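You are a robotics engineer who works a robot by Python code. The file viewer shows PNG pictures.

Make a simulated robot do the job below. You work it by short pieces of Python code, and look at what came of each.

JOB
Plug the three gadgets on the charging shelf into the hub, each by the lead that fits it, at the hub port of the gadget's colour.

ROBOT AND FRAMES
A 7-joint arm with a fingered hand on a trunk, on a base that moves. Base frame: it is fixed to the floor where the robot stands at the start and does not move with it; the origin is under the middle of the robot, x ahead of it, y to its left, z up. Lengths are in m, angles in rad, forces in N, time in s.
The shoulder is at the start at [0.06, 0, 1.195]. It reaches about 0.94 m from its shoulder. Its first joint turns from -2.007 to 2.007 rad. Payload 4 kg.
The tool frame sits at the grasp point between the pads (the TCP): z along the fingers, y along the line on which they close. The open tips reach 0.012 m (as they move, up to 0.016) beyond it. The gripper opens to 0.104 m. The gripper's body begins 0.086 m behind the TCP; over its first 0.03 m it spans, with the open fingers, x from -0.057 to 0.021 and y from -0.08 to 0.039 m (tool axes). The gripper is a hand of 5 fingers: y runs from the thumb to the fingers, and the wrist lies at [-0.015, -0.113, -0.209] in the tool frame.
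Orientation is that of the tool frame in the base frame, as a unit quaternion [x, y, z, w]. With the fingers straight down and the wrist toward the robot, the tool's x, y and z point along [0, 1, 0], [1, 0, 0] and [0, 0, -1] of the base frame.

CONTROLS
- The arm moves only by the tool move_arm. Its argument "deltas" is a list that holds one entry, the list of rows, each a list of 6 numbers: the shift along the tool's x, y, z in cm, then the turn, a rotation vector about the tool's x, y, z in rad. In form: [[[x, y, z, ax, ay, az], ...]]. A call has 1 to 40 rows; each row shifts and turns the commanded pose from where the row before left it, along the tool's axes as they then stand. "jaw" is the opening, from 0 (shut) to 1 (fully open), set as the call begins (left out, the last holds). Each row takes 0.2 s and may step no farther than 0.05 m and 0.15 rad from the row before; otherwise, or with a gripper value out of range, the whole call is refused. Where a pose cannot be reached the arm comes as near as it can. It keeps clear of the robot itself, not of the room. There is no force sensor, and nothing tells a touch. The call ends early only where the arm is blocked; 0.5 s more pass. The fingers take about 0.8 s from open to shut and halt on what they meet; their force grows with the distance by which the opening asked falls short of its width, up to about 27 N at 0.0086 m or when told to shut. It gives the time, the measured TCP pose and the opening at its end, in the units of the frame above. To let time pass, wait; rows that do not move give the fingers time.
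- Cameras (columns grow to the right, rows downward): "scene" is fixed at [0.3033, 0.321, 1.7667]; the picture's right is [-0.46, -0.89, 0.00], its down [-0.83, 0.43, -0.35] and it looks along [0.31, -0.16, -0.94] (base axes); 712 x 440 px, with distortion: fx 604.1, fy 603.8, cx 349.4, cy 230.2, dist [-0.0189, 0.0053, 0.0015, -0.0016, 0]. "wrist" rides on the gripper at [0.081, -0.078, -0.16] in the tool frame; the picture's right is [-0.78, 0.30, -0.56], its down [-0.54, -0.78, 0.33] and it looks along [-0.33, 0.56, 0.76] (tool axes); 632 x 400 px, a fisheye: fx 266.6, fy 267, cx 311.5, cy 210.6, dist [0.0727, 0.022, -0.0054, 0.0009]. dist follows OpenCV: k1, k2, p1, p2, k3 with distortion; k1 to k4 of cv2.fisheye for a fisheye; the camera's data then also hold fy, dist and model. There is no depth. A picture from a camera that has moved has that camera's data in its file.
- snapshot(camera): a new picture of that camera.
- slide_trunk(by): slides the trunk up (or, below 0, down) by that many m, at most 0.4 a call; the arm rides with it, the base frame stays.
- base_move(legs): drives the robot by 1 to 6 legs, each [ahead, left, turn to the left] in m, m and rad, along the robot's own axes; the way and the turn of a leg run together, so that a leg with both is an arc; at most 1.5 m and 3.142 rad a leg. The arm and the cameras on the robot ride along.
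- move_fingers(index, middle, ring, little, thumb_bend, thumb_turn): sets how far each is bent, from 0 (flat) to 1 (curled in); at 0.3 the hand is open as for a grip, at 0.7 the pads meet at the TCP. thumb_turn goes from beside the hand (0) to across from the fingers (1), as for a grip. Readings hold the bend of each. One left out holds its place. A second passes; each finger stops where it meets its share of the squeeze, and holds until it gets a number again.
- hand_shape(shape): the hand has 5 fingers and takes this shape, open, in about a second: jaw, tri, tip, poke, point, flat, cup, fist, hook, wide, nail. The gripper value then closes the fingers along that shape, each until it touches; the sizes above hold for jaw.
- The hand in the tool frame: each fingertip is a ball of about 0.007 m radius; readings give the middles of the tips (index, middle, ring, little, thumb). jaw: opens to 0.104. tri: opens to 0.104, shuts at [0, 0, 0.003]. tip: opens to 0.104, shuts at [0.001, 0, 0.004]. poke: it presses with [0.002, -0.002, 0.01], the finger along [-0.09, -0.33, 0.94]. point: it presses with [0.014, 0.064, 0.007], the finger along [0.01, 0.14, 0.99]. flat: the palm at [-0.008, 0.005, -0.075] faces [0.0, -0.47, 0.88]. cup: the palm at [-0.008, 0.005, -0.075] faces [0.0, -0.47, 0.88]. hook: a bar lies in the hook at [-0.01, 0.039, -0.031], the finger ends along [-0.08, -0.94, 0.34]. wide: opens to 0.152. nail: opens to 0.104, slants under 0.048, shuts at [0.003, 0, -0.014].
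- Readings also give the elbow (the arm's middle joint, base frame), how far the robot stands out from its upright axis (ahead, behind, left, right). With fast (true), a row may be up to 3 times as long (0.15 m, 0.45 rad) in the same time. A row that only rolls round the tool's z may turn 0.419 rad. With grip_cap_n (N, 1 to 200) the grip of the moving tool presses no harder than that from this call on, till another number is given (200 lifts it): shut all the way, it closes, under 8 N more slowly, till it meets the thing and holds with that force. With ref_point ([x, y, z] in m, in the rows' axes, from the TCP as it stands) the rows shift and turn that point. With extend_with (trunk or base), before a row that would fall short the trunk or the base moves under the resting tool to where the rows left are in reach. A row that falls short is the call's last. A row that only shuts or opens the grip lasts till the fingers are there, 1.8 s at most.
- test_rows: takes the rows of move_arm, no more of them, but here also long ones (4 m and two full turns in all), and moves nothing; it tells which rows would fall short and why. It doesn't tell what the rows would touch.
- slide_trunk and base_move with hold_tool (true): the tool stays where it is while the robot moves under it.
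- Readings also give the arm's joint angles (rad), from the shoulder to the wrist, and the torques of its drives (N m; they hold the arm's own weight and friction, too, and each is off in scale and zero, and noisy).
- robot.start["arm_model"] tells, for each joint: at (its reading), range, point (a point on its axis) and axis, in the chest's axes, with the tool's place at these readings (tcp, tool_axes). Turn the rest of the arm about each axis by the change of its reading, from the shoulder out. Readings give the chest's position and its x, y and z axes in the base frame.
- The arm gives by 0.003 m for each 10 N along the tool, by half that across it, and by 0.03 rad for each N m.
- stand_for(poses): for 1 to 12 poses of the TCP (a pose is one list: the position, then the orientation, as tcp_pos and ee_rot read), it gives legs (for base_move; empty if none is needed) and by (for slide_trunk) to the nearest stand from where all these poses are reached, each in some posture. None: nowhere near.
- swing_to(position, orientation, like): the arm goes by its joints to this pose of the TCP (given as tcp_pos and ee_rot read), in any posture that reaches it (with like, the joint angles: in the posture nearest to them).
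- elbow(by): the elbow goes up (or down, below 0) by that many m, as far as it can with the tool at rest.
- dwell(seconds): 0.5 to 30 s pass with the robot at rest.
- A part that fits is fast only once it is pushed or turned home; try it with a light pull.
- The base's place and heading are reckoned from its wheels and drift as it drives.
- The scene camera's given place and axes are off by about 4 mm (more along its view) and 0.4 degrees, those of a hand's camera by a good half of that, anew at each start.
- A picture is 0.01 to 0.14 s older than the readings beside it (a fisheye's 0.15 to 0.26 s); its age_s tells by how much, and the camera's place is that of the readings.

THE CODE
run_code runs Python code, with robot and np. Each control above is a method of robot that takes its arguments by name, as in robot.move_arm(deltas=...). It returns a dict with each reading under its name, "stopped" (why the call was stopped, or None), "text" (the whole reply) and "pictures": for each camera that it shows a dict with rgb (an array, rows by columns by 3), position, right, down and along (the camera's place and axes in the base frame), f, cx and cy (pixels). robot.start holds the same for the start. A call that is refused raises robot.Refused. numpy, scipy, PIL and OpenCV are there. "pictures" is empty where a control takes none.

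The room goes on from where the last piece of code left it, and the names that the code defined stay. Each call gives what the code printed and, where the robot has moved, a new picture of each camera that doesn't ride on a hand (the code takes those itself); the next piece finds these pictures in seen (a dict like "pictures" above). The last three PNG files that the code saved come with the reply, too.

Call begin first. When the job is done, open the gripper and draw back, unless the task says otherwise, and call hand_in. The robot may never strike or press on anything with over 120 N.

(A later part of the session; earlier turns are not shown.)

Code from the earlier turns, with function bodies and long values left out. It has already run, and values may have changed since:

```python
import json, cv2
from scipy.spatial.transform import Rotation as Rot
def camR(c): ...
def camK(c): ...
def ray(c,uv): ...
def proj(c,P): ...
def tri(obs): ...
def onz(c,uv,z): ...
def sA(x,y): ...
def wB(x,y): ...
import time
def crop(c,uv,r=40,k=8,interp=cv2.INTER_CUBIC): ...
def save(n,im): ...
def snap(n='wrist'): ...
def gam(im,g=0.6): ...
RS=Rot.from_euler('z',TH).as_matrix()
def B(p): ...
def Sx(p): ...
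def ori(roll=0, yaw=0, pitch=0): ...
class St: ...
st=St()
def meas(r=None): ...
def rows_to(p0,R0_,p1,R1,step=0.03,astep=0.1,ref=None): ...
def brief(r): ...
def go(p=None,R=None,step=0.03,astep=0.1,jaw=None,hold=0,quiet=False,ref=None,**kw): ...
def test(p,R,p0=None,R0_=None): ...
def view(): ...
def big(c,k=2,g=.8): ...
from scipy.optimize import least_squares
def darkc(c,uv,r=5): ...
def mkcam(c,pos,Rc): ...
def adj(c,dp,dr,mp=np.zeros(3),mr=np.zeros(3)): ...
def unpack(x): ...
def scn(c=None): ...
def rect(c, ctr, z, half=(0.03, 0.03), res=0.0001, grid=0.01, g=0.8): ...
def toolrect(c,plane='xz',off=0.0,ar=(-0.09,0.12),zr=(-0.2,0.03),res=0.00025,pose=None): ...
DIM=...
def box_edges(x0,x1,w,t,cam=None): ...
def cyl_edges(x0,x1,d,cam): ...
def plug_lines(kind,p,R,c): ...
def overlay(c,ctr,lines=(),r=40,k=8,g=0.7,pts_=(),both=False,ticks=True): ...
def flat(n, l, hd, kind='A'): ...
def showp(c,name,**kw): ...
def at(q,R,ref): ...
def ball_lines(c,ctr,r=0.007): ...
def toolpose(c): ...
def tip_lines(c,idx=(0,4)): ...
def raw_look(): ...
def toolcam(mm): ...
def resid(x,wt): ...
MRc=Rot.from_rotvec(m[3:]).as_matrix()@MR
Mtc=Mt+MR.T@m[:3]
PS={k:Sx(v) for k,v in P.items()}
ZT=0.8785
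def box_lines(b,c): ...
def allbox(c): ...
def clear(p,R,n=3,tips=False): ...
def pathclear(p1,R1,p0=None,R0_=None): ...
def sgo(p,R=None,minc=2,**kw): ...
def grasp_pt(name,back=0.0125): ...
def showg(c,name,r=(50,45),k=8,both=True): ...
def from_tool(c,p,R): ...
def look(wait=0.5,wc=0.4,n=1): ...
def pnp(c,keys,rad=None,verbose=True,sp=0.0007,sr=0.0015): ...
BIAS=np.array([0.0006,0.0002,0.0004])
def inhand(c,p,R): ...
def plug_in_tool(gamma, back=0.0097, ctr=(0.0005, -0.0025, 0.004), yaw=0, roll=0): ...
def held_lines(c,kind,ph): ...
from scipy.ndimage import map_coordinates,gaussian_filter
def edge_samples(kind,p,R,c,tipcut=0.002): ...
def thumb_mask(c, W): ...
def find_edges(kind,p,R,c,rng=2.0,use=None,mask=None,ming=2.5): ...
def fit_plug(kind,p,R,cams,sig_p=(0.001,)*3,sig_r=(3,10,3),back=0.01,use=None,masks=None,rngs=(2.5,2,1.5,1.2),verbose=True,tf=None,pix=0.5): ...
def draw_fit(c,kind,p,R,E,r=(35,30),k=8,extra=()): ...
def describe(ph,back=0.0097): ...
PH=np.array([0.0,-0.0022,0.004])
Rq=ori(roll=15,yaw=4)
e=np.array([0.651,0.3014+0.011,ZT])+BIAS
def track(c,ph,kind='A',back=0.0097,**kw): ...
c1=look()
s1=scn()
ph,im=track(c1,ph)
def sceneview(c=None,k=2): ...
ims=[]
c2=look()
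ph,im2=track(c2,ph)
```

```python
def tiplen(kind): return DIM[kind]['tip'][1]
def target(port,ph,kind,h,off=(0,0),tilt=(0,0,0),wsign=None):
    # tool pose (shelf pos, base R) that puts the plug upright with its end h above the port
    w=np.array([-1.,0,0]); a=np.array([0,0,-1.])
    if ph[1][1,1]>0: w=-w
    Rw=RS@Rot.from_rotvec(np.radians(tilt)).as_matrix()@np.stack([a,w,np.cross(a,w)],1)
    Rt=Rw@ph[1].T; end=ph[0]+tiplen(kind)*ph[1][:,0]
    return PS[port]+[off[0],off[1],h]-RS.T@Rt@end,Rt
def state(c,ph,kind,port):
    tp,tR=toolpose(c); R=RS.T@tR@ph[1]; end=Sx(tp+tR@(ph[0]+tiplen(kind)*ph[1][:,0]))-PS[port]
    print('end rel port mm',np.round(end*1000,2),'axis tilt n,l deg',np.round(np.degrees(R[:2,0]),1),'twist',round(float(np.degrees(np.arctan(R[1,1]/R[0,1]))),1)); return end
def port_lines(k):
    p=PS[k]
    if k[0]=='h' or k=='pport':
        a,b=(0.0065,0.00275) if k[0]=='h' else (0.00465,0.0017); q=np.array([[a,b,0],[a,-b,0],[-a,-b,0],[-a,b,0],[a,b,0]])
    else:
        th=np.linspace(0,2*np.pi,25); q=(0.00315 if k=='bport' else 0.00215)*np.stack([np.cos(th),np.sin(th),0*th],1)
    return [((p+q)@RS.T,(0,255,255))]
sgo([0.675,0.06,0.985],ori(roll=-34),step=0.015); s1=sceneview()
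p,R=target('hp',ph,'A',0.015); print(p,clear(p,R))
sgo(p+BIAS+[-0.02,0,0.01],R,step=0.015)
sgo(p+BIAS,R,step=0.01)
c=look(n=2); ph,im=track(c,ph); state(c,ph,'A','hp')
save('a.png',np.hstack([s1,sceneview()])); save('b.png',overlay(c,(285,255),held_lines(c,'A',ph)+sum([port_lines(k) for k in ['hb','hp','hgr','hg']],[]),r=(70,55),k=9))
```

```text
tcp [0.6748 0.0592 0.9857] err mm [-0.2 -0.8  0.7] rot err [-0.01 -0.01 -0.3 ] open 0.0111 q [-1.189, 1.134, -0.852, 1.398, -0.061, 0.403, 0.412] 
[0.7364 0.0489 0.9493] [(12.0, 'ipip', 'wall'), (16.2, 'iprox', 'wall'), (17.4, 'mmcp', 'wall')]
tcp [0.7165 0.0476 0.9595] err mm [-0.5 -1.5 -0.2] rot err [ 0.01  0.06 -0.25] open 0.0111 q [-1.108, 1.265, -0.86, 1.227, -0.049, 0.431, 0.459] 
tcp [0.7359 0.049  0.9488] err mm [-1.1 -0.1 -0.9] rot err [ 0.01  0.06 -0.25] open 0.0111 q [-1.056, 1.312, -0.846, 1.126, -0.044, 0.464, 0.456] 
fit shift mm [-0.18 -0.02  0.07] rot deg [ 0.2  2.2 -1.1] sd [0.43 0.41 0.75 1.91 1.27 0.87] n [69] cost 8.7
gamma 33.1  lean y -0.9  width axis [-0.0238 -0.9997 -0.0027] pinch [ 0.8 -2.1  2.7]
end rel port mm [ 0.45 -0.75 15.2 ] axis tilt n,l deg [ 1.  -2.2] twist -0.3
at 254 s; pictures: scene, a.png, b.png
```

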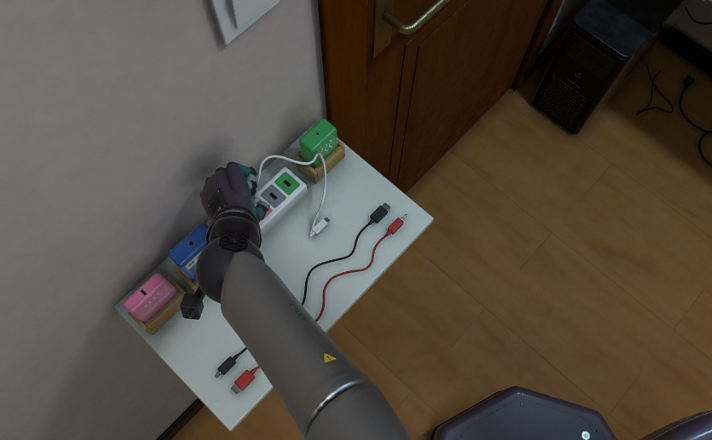

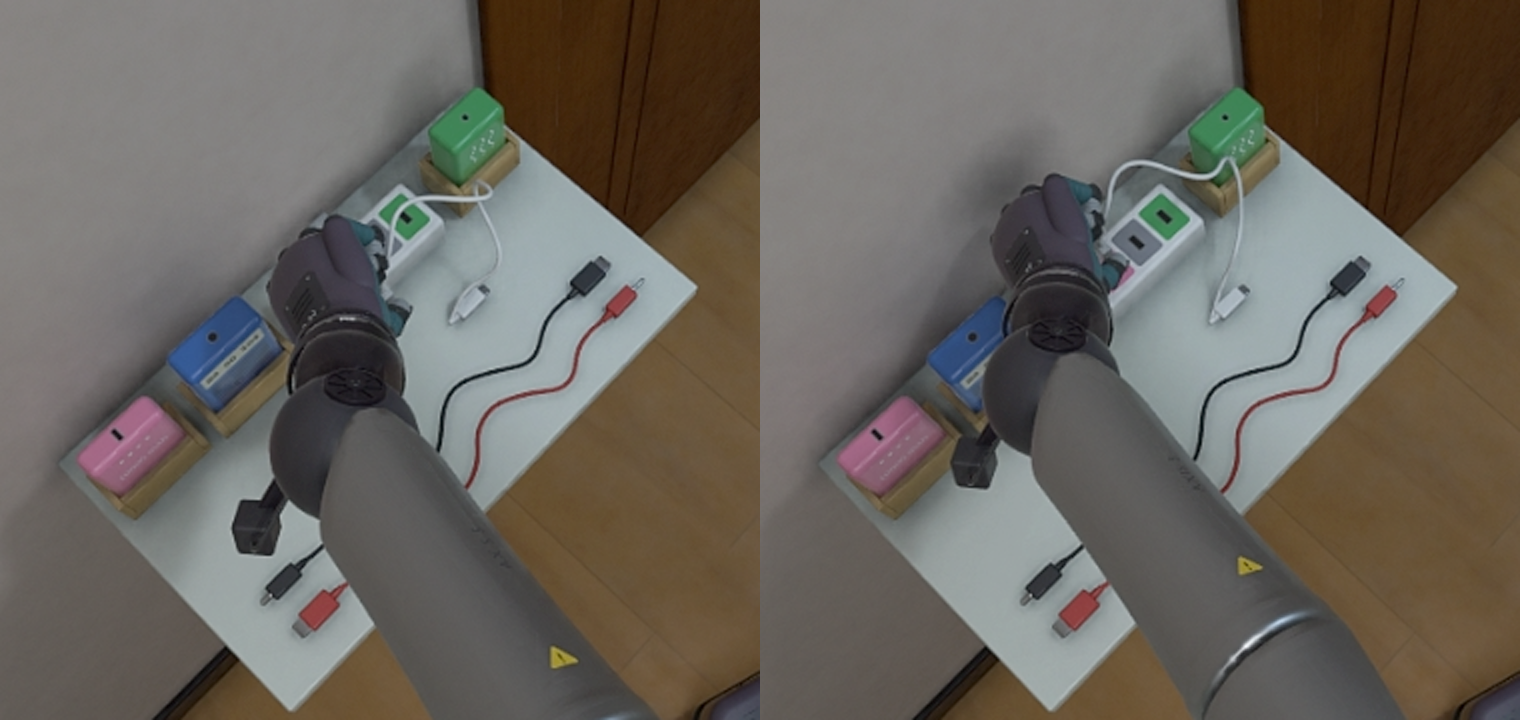

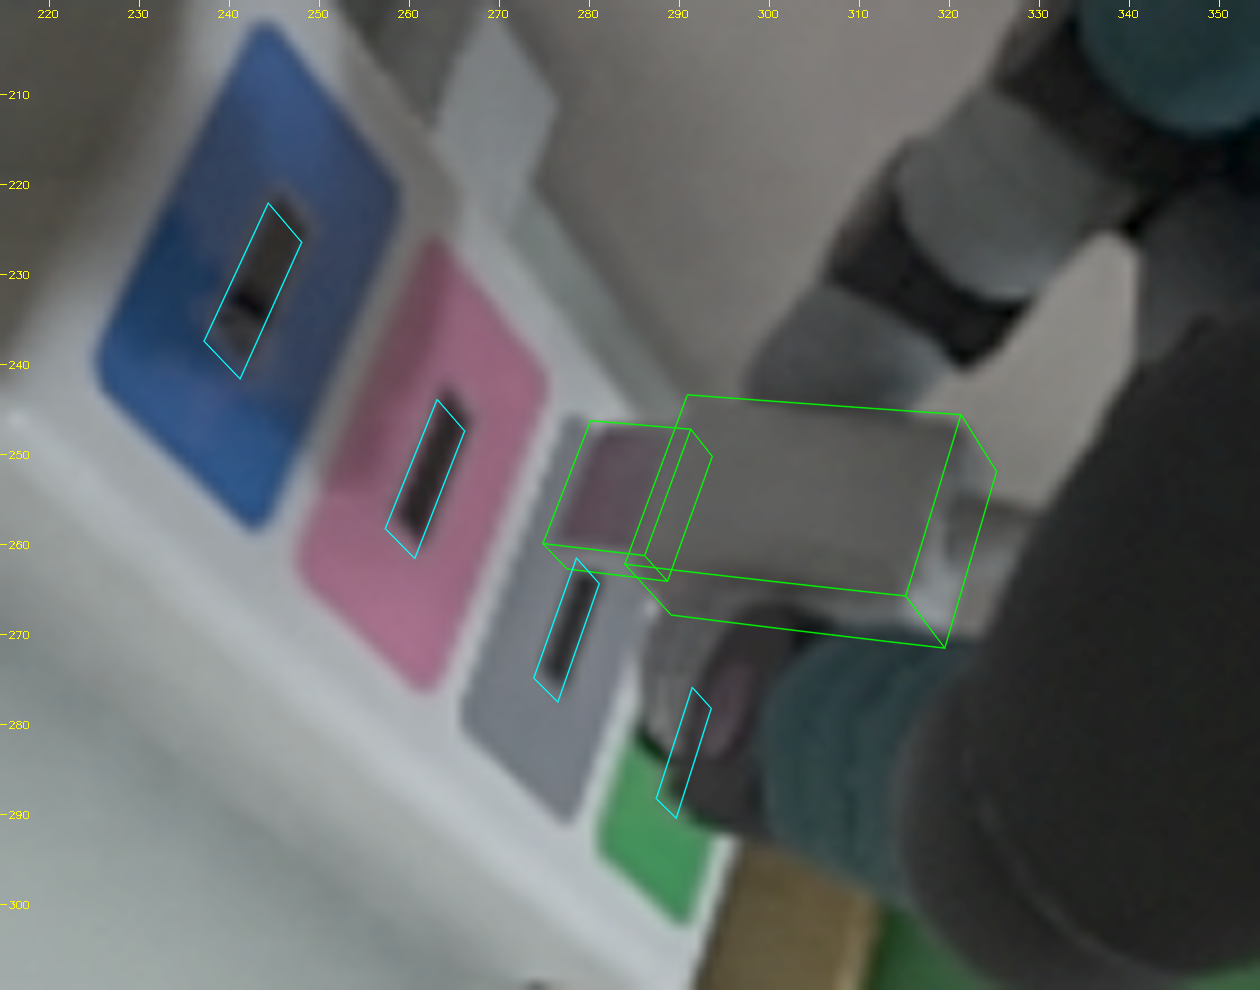

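```python
def port_uv(c,k,rng=3.0):
    p=PS[k]
    if k[0]=='h' or k=='pport':
        a,b=(0.0065,0.00275) if k[0]=='h' else (0.00465,0.0017); E=[]
        for s_ in(1,-1):
            E+=[((x,s_*b),(0,s_)) for x in np.linspace(-a*.8,a*.8,9)]+[((s_*a,y),(s_,0)) for y in np.linspace(-b*.6,b*.6,5)]
    else:
        r_=0.00315 if k=='bport' else 0.00215; E=[((r_*np.cos(t),r_*np.sin(t)),(np.cos(t),np.sin(t))) for t in np.linspace(0,2*np.pi,24,endpoint=False)]
    Q=np.array([[*e[0],0] for e in E]); Nn=np.array([[*e[1],0] for e in E]); T=np.cross(Nn,[0,0,1.])
    uv=proj(c,(p+Q)@RS.T); tg=proj(c,(p+Q+1e-4*T)@RS.T)-uv; o=proj(c,(p+Q+1e-4*Nn)@RS.T)-uv
    N=np.stack([-tg[:,1],tg[:,0]],1); N/=np.linalg.norm(N,axis=1)[:,None]; N*=np.sign((N*o).sum(1))[:,None]
    g=np.log(c['rgb'].astype(float).max(2)+25); x0,y0=np.maximum(uv.min(0).astype(int)-10,0); x1,y1=uv.max(0).astype(int)+11; sub=g[y0:y1,x0:x1]
    d=np.arange(-rng,rng+.01,0.1); DU,DV=np.meshgrid(d,d); D=np.stack([DU.ravel(),DV.ravel()],1)
    def sm(s_):
        X=uv[None]+s_*N[None]+D[:,None]; return map_coordinates(sub,[X[...,1]-y0,X[...,0]-x0],order=3,mode='nearest')
    sc_=(sm(0.8)-sm(-0.8)).mean(1); i=sc_.argmax()
    return proj(c,B(p))+D[i],sc_[i]
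def pnp(c,keys,verbose=True,sp=0.0007,sr=0.0015,rng=3.0):
    ob={}
    for k in keys:
        uv,q_=port_uv(c,k,rng)
        if q_>0.15: ob[k]=uv
    p0,R0_=toolpose(c)
    def mk(x): return from_tool(c,p0+x[:3],Rot.from_rotvec(x[3:]).as_matrix()@R0_)
    def f(x):
        cc=mk(x); return np.concatenate([(proj(cc,B(PS[k]))-uv)/0.25 for k,uv in ob.items()]+[x[:3]/sp,x[3:]/sr])
    s_=least_squares(f,np.zeros(6),x_scale=0.001); cc=mk(s_.x)
    if verbose: print('pnp shift mm',np.round(Sx(s_.x[:3])*1000,2),'rot',np.round(np.degrees(Sx(s_.x[3:])),2),'res',{k:np.round(proj(cc,B(PS[k]))-uv,1).tolist() for k,uv in ob.items()})
    return cc
def avg_ph(L):
    return np.mean([a[0] for a in L],0),Rot.from_matrix([a[1] for a in L]).mean().as_matrix()
def move_end(c,ph,kind,port,h,off=(0,0),**kw):
    # correct position and orientation from the picture's estimate
    p,R=target(port,ph,kind,h,off); tp,tR=toolpose(c)
    dR=R@tR.T; return go(Sx(st.p)+p-Sx(tp),dR@st.R,**kw)
c=pnp(c,['hb','hp','hgr']); state(c,ph,'A','hp')
ph_=plug_in_tool(33.5,ctr=(0.0007,-0.002,0.003),yaw=1.0); describe(ph_)
ph,im=track(c,ph_,sig_p=(0.0007,0.0005,0.0007),sig_r=(1.5,4,1.5))
move_end(c,ph,'A','hp',0.003,step=0.004)
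c=look(n=2); c=pnp(c,['hb','hgr']); ph2,im=track(c,ph,sig_p=(0.0005,0.0005,0.0005),sig_r=(1.5,3,1.5)); state(c,ph,'A','hp'); state(c,ph2,'A','hp'); print(st.last['fingertips'],st.last['joint torques'])
def insview(c,ph,kind,keys,r=(42,34),k=9): return overlay(c,(285,255),held_lines(c,kind,ph)+sum([port_lines(k_) for k_ in keys],[]),r=r,k=k,both=True,g=0.6)
save('a.png',insview(c,ph2,'A',['hb','hp','hgr']))
```

```text
pnp shift mm [-0.77 -0.28 -0.59] rot [-0.02  0.01  0.05] res {'hb': [-0.1, 0.2], 'hp': [-0.1, 0.3], 'hgr': [0.2, -0.5]}
end rel port mm [-0.31 -1.03 14.61] axis tilt n,l deg [ 1.  -2.2] twist -0.3
gamma 33.5  lean y -1.0  width axis [-0.0096 -0.9998 -0.0146] pinch [ 0.7 -2.   3. ]
fit shift mm [-0.06  0.04  0.07] rot deg [-0.2  0.2 -0. ] sd [0.32 0.28 0.49 1.27 1.11 0.76] n [71] cost 9.2
gamma 33.3  lean y -1.0  width axis [-0.0118 -0.9998 -0.0129] pinch [ 0.7 -2.   2.9]
tcp [0.7362 0.0492 0.9381] err mm [-1.3 -0.4 -0.2] rot err [-0.02 -0.12 -0.04] open 0.0111 q [-1.028, 1.304, -0.805, 1.131, -0.038, 0.424, 0.424] 
pnp shift mm [ 0.7  -0.34 -0.12] rot [-0.18 -0.    0.32] res {'hb': [-1.4, 1.5], 'hgr': [1.7, -1.9]}
fit shift mm [0.08 0.12 0.13] rot deg [-0.6 -0.3 -0.1] sd [0.27 0.24 0.38 1.31 1.15 0.76] n [71] cost 11.7
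gamma 33.6  lean y -0.9  width axis [-0.0194 -0.9998 -0.0067] pinch [ 0.9 -2.2  2.9]
end rel port mm [1.58 0.33 3.63] axis tilt n,l deg [ 0.1 -0.2] twist 0.4
end rel port mm [1.47 0.57 3.54] axis tilt n,l deg [0.2 0.1] twist 1.0
[[0.001, 0.0116, 0.0042], [-0.0078, -0.0025, -0.0575], [-0.0246, -0.0046, -0.0651], [-0.0368, -0.0058, -0.07], [0.0001, -0.0158, 0.0034]] [0.1, -20.84, -5.73, -4.77, -0.34, -0.36, -0.03]
at 256 s; pictures: scene, a.png
```

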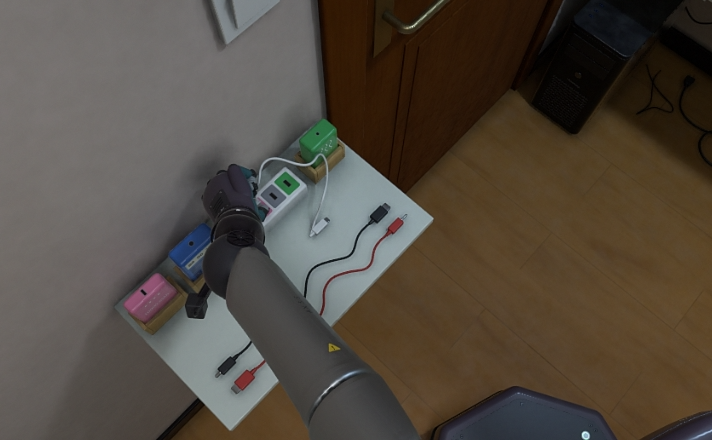

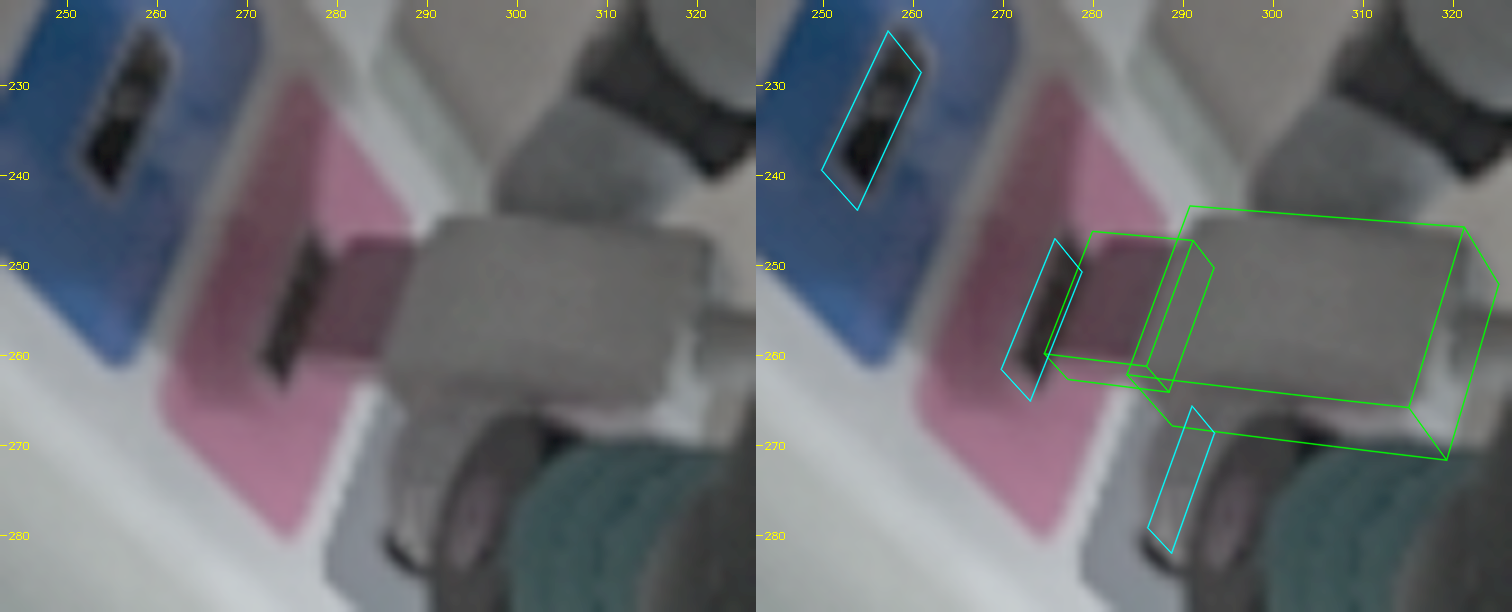

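```python
c=pnp(c,['hb']); e_=state(c,ph2,'A','hp'); ph=ph2
def load(r=None):
    r=r or st.last; return np.array(r['joint torques'])
p0=Sx(st.p)-[e_[0],e_[1],e_[2]]
ims=[]
for h in (0.001,-0.001,-0.003,-0.005):
    r=go(p0+[0,0,h],step=0.001,quiet=True); print('h',h,np.round(Sx(meas()[0]-st.p)*1000,1),r['joint torques'],r['fingertips'][0],r['fingertips'][4])
    c=look(wait=0,wc=0.8); time.sleep(0.0); ims.append(overlay(c,(290,255),held_lines(c,'A',ph),r=(36,28),k=10,g=0.6))
    if h==0.001: t0=load()
    elif abs(load()[1]-t0[1])>2.5: break
while len(ims)<4: ims.append(0*ims[0])
save('a.png',np.vstack([np.hstack(ims[:2]),np.hstack(ims[2:])]))
```

```text
pnp shift mm [-1.07 -0.12 -0.62] rot [-0.01  0.01  0.01] res {'hb': [-0.1, 0.1]}
end rel port mm [0.41 0.45 2.92] axis tilt n,l deg [0.2 0.1] twist 1.0
h 0.001 [ 0.3 -1.2  0.1] [0.48, -20.79, -5.7, -4.67, -0.42, -0.24, -0.07] [0.001, 0.0116, 0.0042] [0.0001, -0.0158, 0.0034]
h -0.001 [ 0.5 -1.  -0.1] [0.26, -20.81, -5.76, -4.7, -0.37, -0.31, -0.01] [0.0017, 0.0089, 0.0034] [-0.0005, -0.0154, 0.0029]
h -0.003 [-0.4 -1.5  1.1] [-0.68, -20.47, -5.25, -3.68, -0.17, -0.31, 0.05] [0.0011, 0.0097, 0.0047] [0.0002, -0.0141, 0.0015]
h -0.005 [ 0.1 -1.2  2.8] [-0.42, -17.82, -3.51, -3.44, 0.1, 0.03, 0.04] [0.0081, 0.0083, 0.0044] [-0.0006, -0.0128, 0.0023]
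at 263 s; pictures: scene, a.png
```

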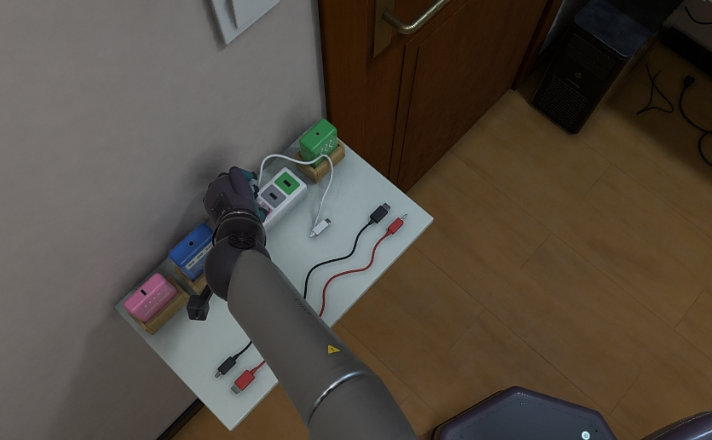

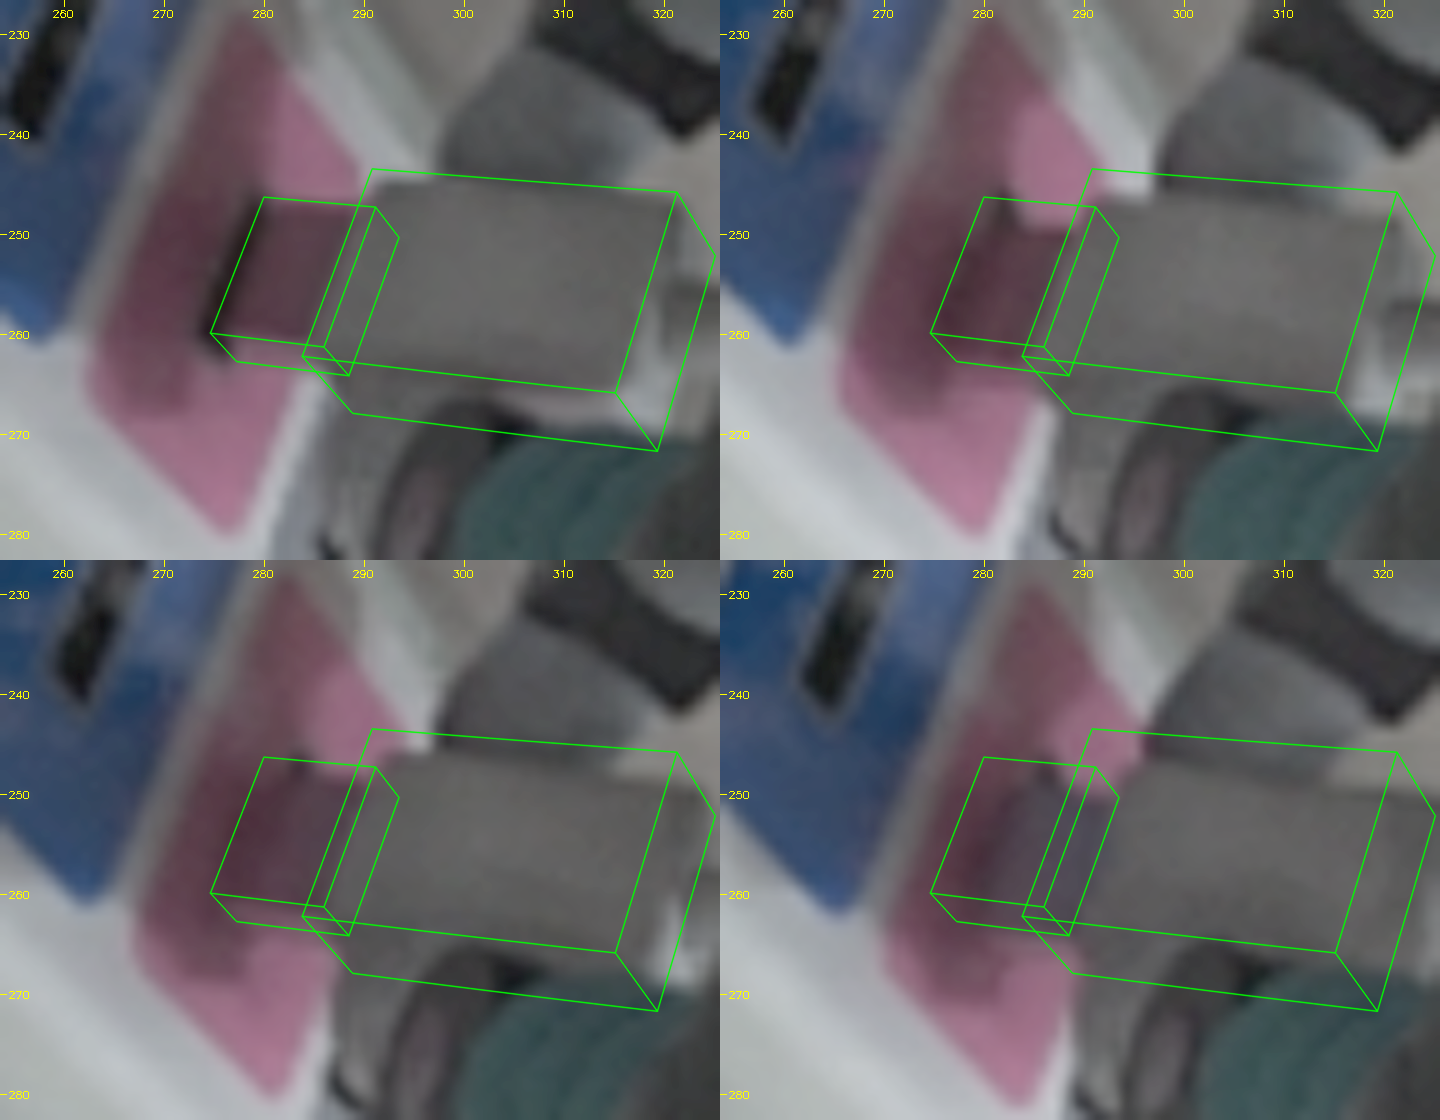

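```python
r=robot.dwell(seconds=0.5); st.last=r; print(r['fingertips'],r['joint torques'],r['opening'])
c=look(wait=0,n=4,wc=0.3); c=pnp(c,['hb'])
ph3,im=track(c,(ph[0]-0.002*ph[1][:,0],ph[1]),sig_p=(0.002,0.002,0.002),sig_r=(5,8,5),use=lambda n:n.startswith('body')); state(c,ph3,'A','hp')
def enh(im,lo=40,hi=170): return np.clip((im.astype(float)-lo)/(hi-lo)*255,0,255).astype(np.uint8)
save('a.png',enh(overlay(c,(298,255),held_lines(c,'A',ph3)+port_lines('hp')+tip_lines(c),r=(36,32),k=11,g=0.6,both=True),50,190))
save('b.png',overlay(scn(),(262,205),r=30,k=12))
```

```text
[[0.0059, 0.0076, 0.0037], [-0.0078, -0.0025, -0.0575], [-0.0246, -0.0046, -0.0651], [-0.0368, -0.0058, -0.07], [0.0004, -0.0133, 0.0033]] [-0.7, -18.38, -3.5, -3.53, 0.15, -0.25, 0.06] 0.0084
pnp shift mm [-0.86 -0.04 -0.59] rot [-0.    0.    0.01] res {'hb': [-0.1, 0.1]}
fit shift mm [-0.55  1.    0.34] rot deg [-2.8 -2.   6.8] sd [0.81 0.82 1.39 3.13 3.7  2.39] n [40] cost 8.6
gamma 35.3  lean y -7.8  width axis [-0.1263 -0.989  -0.0774] pinch [-0.3 -3.1  0.6]
end rel port mm [-3.33  1.12 -0.73] axis tilt n,l deg [-6.6  2. ] twist 3.6
at 264 s; pictures: scene, a.png, b.png
```

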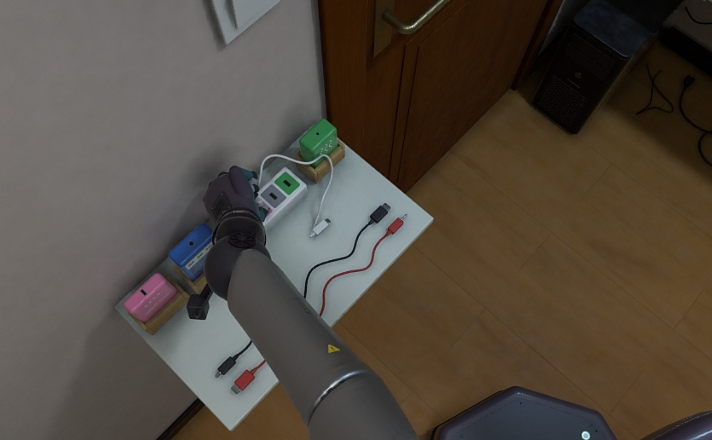

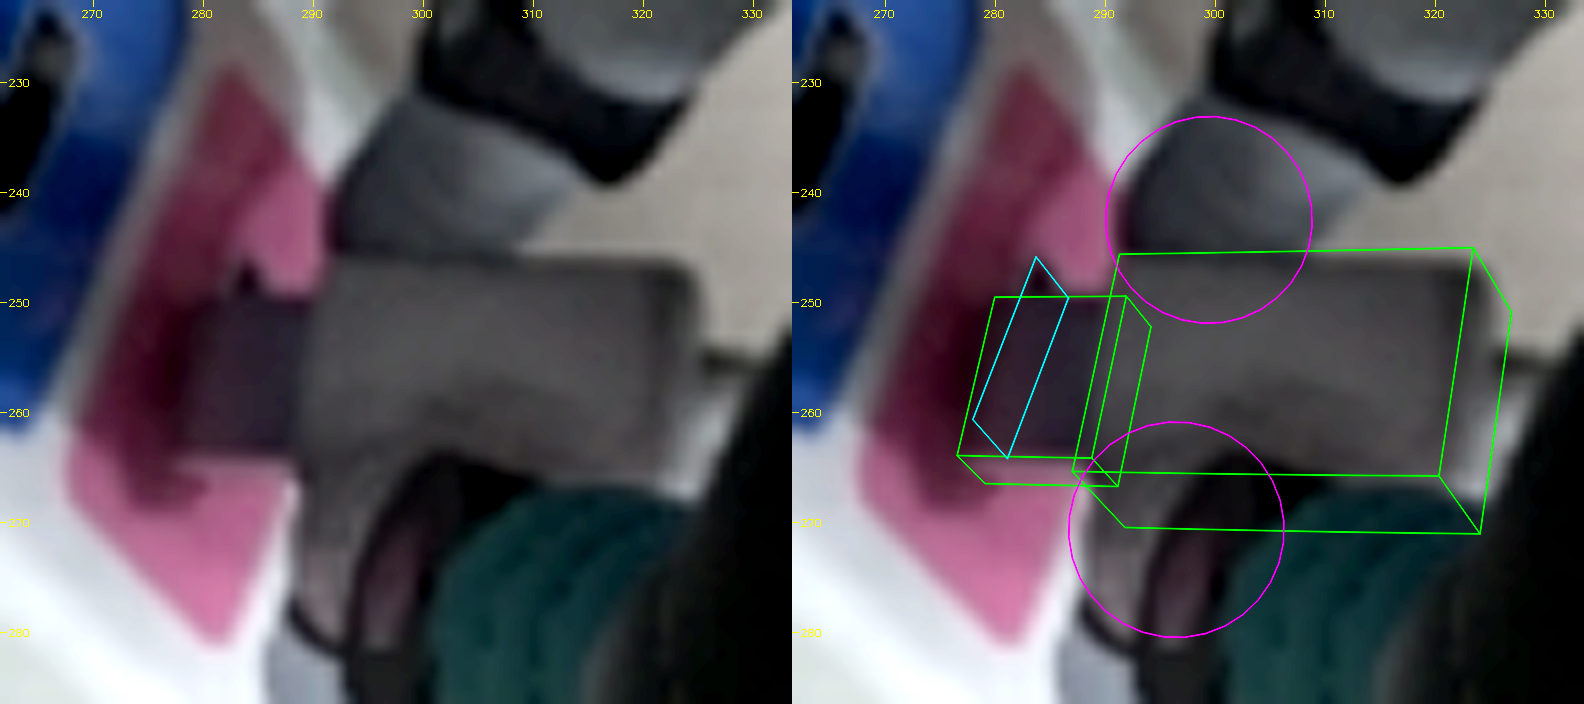

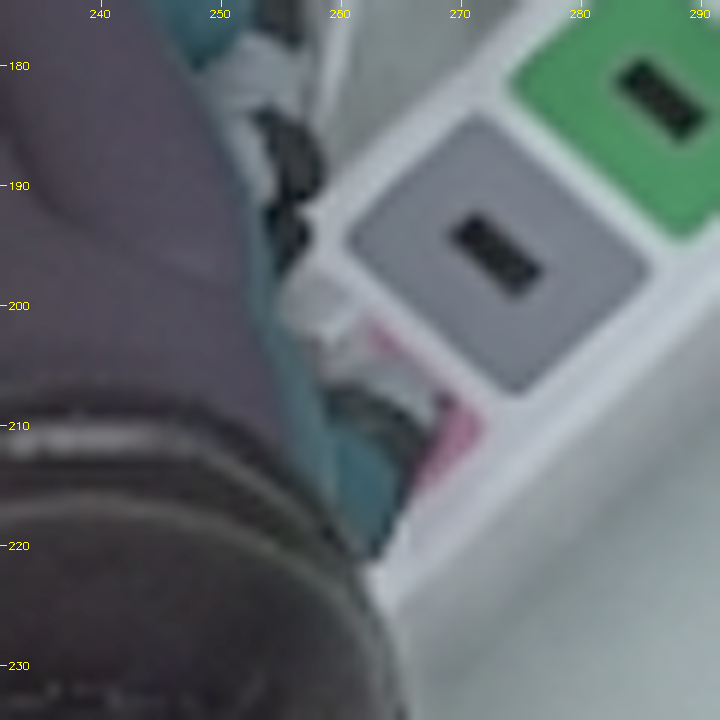

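```python
r=go(Sx(st.p)+[0,0,0.0065],step=0.003,jaw=0.0,grip_cap_n=7); print(r['fingertips'],r['joint torques'])
c=look(wait=0,n=3,wc=0.3); c=pnp(c,['hb'])
ph3,im=track(c,ph3,sig_p=(0.002,0.002,0.002),sig_r=(8,8,5)); state(c,ph3,'A','hp')
save('a.png',enh(overlay(c,(298,255),held_lines(c,'A',ph3)+port_lines('hp')+tip_lines(c),r=(36,32),k=11,g=0.6,both=True),50,190))
```

```text
tcp [0.7373 0.0487 0.9371] err mm [ 0.2 -0.4  0.3] rot err [ 0.02 -0.19  0.08] open 0.0095 q [-1.026, 1.307, -0.803, 1.131, -0.038, 0.421, 0.428] 
[[0.0014, 0.0091, 0.0036], [-0.0079, -0.0031, -0.0546], [-0.0252, -0.0057, -0.0632], [-0.0369, -0.0074, -0.0683], [0.0012, -0.016, 0.0026]] [0.15, -21.4, -5.97, -4.41, -0.4, -0.33, -0.06]
pnp shift mm [-1.33  0.23 -1.2 ] rot [-0.01  0.01  0.01] res {'hb': [-0.1, 0.1]}
fit shift mm [0.21 1.   0.02] rot deg [ 4.6 -7.4 -8.4] sd [0.68 0.76 1.43 2.86 2.26 1.28] n [52] cost 10.8
gamma 42.8  lean y 0.5  width axis [ 0.0285 -0.9995 -0.0152] pinch [-0.3 -4.1  0.7]
end rel port mm [-1.77  3.97  3.99] axis tilt n,l deg [1.6 9.5] twist -1.8
at 265 s; pictures: scene, a.png
```

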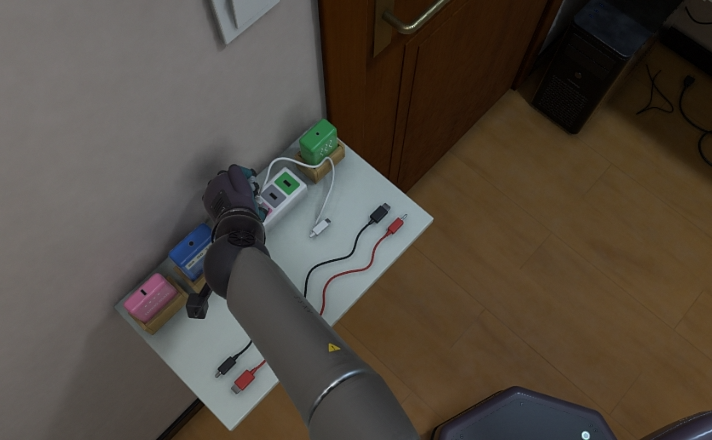

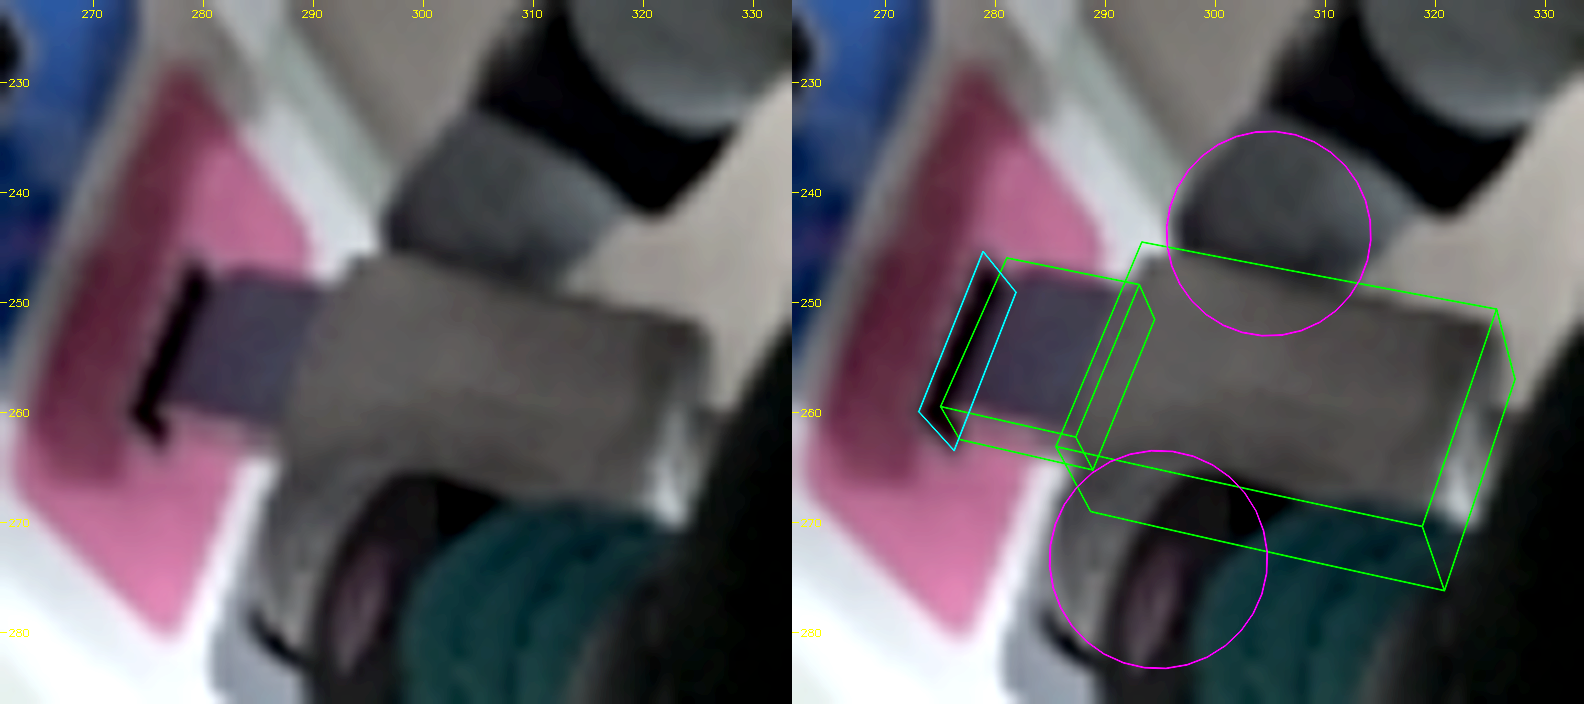

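```python
def scene_avg(n=6,keys=('hgr','hg')):
    c=scn(); c['rgb']=np.mean([snap('scene')['rgb'] for _ in range(n-1)]+[c['rgb']],0).round().astype(np.uint8)
    if keys:
        d=np.mean([port_uv(c,k,2)[0]-proj(c,B(PS[k])) for k in keys],0); print('scene offset px',d); c['cx']+=d[0]; c['cy']+=d[1]
    return c
cs=scene_avg(4)
tp,tR=toolpose(c); pw,Rw=tp+tR@ph3[0],tR@ph3[1]
v=c['position']-pw; v/=np.linalg.norm(v); print(Sx(v))
ims=[overlay(cs,pw,r=16,k=16,g=0.8)]
for d in (0,0.003):
    ims.append(overlay(cs,pw,plug_lines('A',pw+d*v,Rw,cs)+port_lines('hp')+port_lines('hgr')+[(ball_lines(cs,tp+tR@c['tips'][i]),(255,0,255)) for i in (0,4)],r=16,k=16,g=0.8))
save('a.png',np.hstack(ims))
```

```text
scene offset px [0.05 0.05]
[-0.3955  0.7692  0.502 ]
at 265 s; pictures: a.png
```

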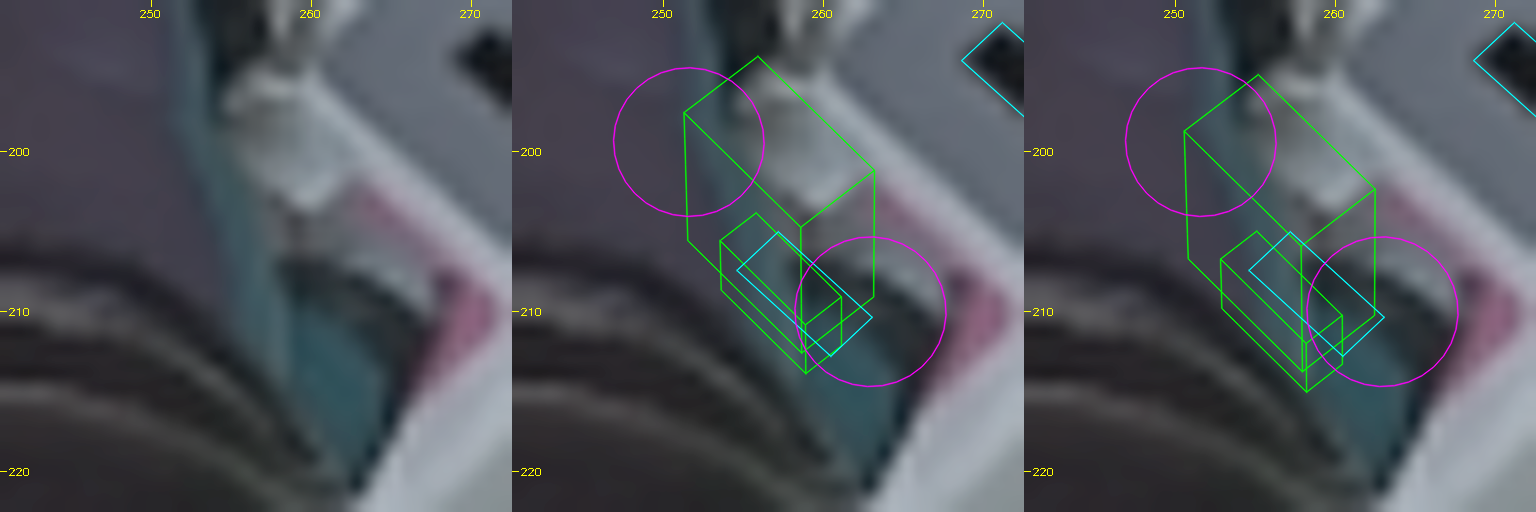

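```python
TC=mkcam(c,Mtc,MRc)  # wrist camera in the tool frame
def end_of(ph,kind): return ph[0]+tiplen(kind)*ph[1][:,0]
def endpx(ph,kind): return proj(TC,end_of(ph,kind))
def qtrack(c,ph,kind,**kw):
    kw.setdefault('sig_p',(0.0007,)*3); kw.setdefault('sig_r',(2,3,2))
    return fit_plug(kind,*ph,[c],tf=[toolpose(c)],masks=[thumb_mask],back=0.009,verbose=False,**kw)[0]
def put_end(c,ph,kind,world_end,R=None,**kw):
    # command so that the plug's end goes to world_end (shelf), using the picture's pose error
    tp,tR=toolpose(c); R=st.R if R is None else R; dp=Sx(c['cmd'][0]-tp); dR=tR@c['cmd'][1].T
    return go(world_end-RS.T@(dR@R)@end_of(ph,kind)+dp,R,**kw)
ph=ph3
Rn=ori(roll=-39.5); print(clear(PS['hp']-RS.T@Rn@end_of(ph,'A'),Rn),clear(PS['hp']-[0,0,0.005]-RS.T@Rn@end_of(ph,'A'),Rn))
v=RS.T@Rn@(Mtc-end_of(ph,'A')); v/=np.linalg.norm(v); print(v)
put_end(c,ph,'A',PS['hp']+0.006*v,Rn,step=0.003)
c=look(wait=0,n=2,wc=0.5); c=pnp(c,['hb']); ph=qtrack(c,ph,'A'); describe(ph); e_=state(c,ph,'A','hp'); print(endpx(ph,'A'),proj(c,B(PS['hp'])),st.last['fingertips'])
save('a.png',enh(overlay(c,(298,255),held_lines(c,'A',ph)+port_lines('hp')+tip_lines(c),r=(36,32),k=11,g=0.6,both=True),50,190))
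```

```text
[(2.8, 'palm1', 'blue'), (6.7, 'tbase', 'blue'), (9.7, 'ipip', 'wall')] [(0.9, 'palm1', 'blue'), (5.5, 'tbase', 'blue'), (9.7, 'ipip', 'wall')]
[-0.378   0.8012  0.4638]
tcp [0.737  0.0521 0.9363] err mm [-0.  -0.1  0.6] rot err [-0.15  0.02 -0.17] open 0.0095 q [-1.061, 1.372, -0.859, 1.065, -0.072, 0.518, 0.452] 
pnp shift mm [-1.41  0.15 -1.36] rot [-0.01  0.01  0.01] res {'hb': [-0.2, 0.1]}
gamma 45.7  lean y -0.4  width axis [ 0.023  -0.9992 -0.0328] pinch [ 0.1 -4.3  0.7]
end rel port mm [-3.23  5.88  2.62] axis tilt n,l deg [-0.4  6.1] twist -2.3
[277.9649 253.8868] [279.0865 253.5425] [[0.0014, 0.0091, 0.0036], [-0.0086, -0.003, -0.0542], [-0.025, -0.0054, -0.0619], [-0.0356, -0.0071, -0.0676], [0.0012, -0.016, 0.0026]]
at 267 s; pictures: scene, a.png
```

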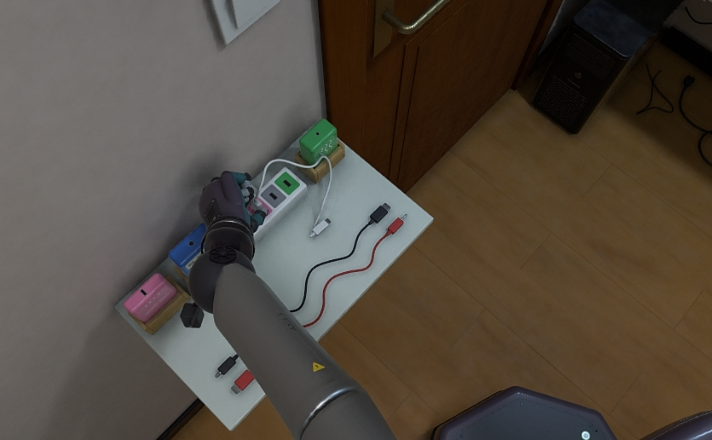

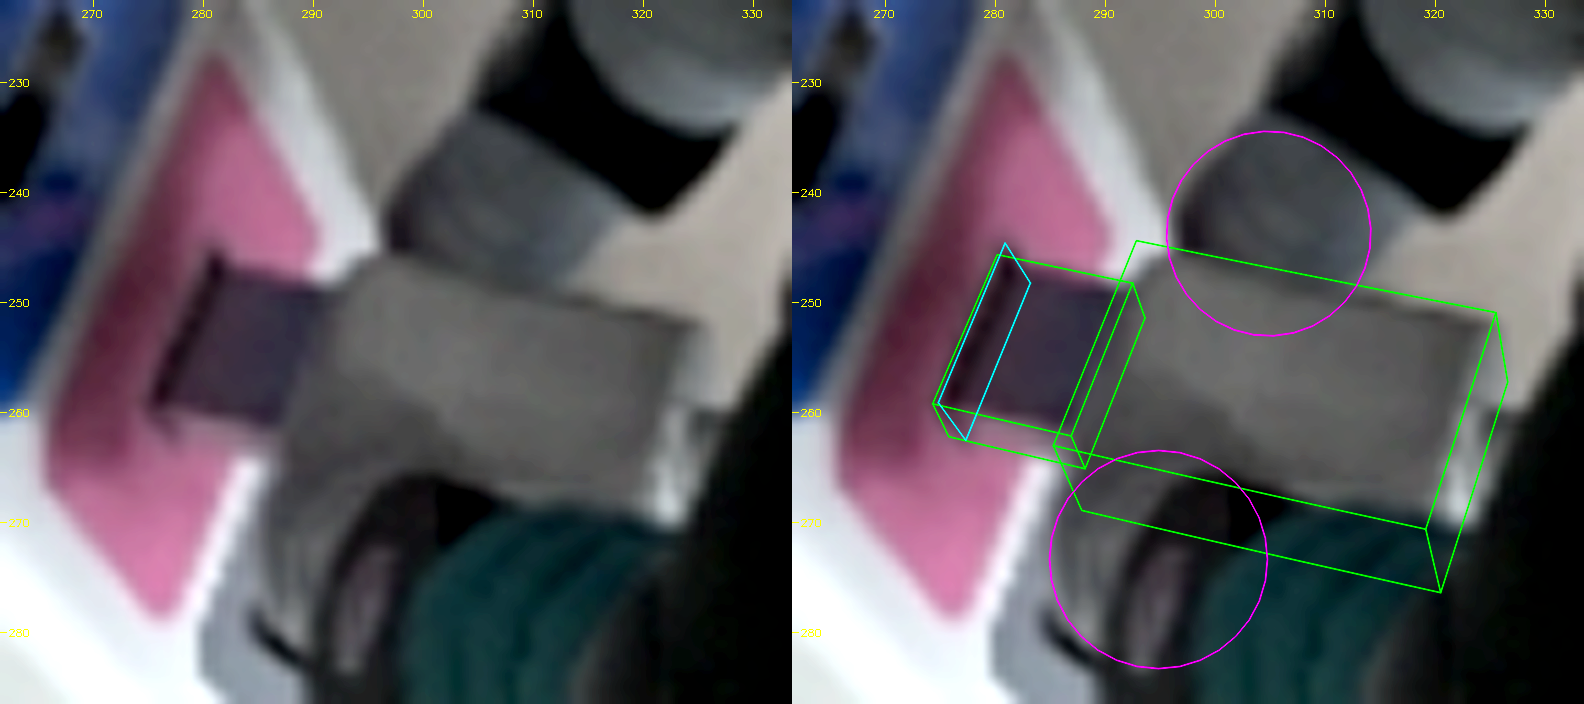

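```python
def patch_shift(c0,c1,box):
    x0,x1,y0,y1=box; f=lambda c:cv2.GaussianBlur(c['rgb'].astype(np.float32).mean(2),(0,0),0.7)
    a=f(c0)[y0:y1,x0:x1]; b=f(c1)[y0-4:y1+4,x0-4:x1+4]; K=8
    up=lambda z:cv2.resize(z,None,fx=K,fy=K,interpolation=cv2.INTER_CUBIC)
    r_=cv2.matchTemplate(up(b),up(a),cv2.TM_CCOEFF_NORMED); j,i=np.unravel_index(r_.argmax(),r_.shape)
    return np.array([i/K-4,j/K-4]),round(float(r_.max()),2)
v=RS.T@st.R@(Mtc-end_of(ph,'A')); v/=np.linalg.norm(v)
base=Sx(st.p)-e_; cref=c; ims=[]; hist=[]
for s_ in (0.004,0.0025,0.001,-0.0005):
    r=go(base+s_*v,quiet=True)
    c=look(wait=0,n=2,wc=0.5); c=pnp(c,['hb'],verbose=False); ph2=qtrack(c,ph,'A'); d=endpx(ph2,'A')-endpx(ph,'A')
    sh=patch_shift(cref,c,(312,328,247,268))
    print(s_,'end shift px',np.round(d,2),'rear',sh,'vs port',np.round(endpx(ph2,'A')-proj(c,B(PS['hp'])),2),r['joint torques'],r['fingertips'][0],r['fingertips'][4]); hist.append(c)
    ims.append(enh(overlay(c,(298,255),r=(34,22),k=11,g=0.6),50,190))
    if np.linalg.norm(sh[0])>0.9 or np.linalg.norm(d)>1.2: break
while len(ims)<4: ims.append(0*ims[0])
save('a.png',np.vstack([np.hstack(ims[:2]),np.hstack(ims[2:])]))
```

```text
0.004 end shift px [-0.45 -0.11] rear (array([0., 0.]), 1.0) vs port [-1.07 -0.3 ] [0.36, -21.1, -5.95, -4.38, -0.48, -0.26, -0.02] [0.0014, 0.0091, 0.0036] [0.0012, -0.016, 0.0026]
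0.0025 end shift px [-0.82 -0.13] rear (array([0., 0.]), 1.0) vs port [-0.67 -0.49] [0.61, -20.98, -5.97, -4.19, -0.48, -0.13, -0.1] [0.0014, 0.0091, 0.0036] [0.0012, -0.016, 0.0026]
0.001 end shift px [-1.03  0.85] rear (array([ 0.375, -0.25 ]), 0.98) vs port [-1.28  0.54] [0.07, -21.43, -6.16, -4.11, -0.51, -0.26, -0.01] [0.0014, 0.0091, 0.0036] [0.0012, -0.016, 0.0026]
at 271 s; pictures: scene, a.png
```

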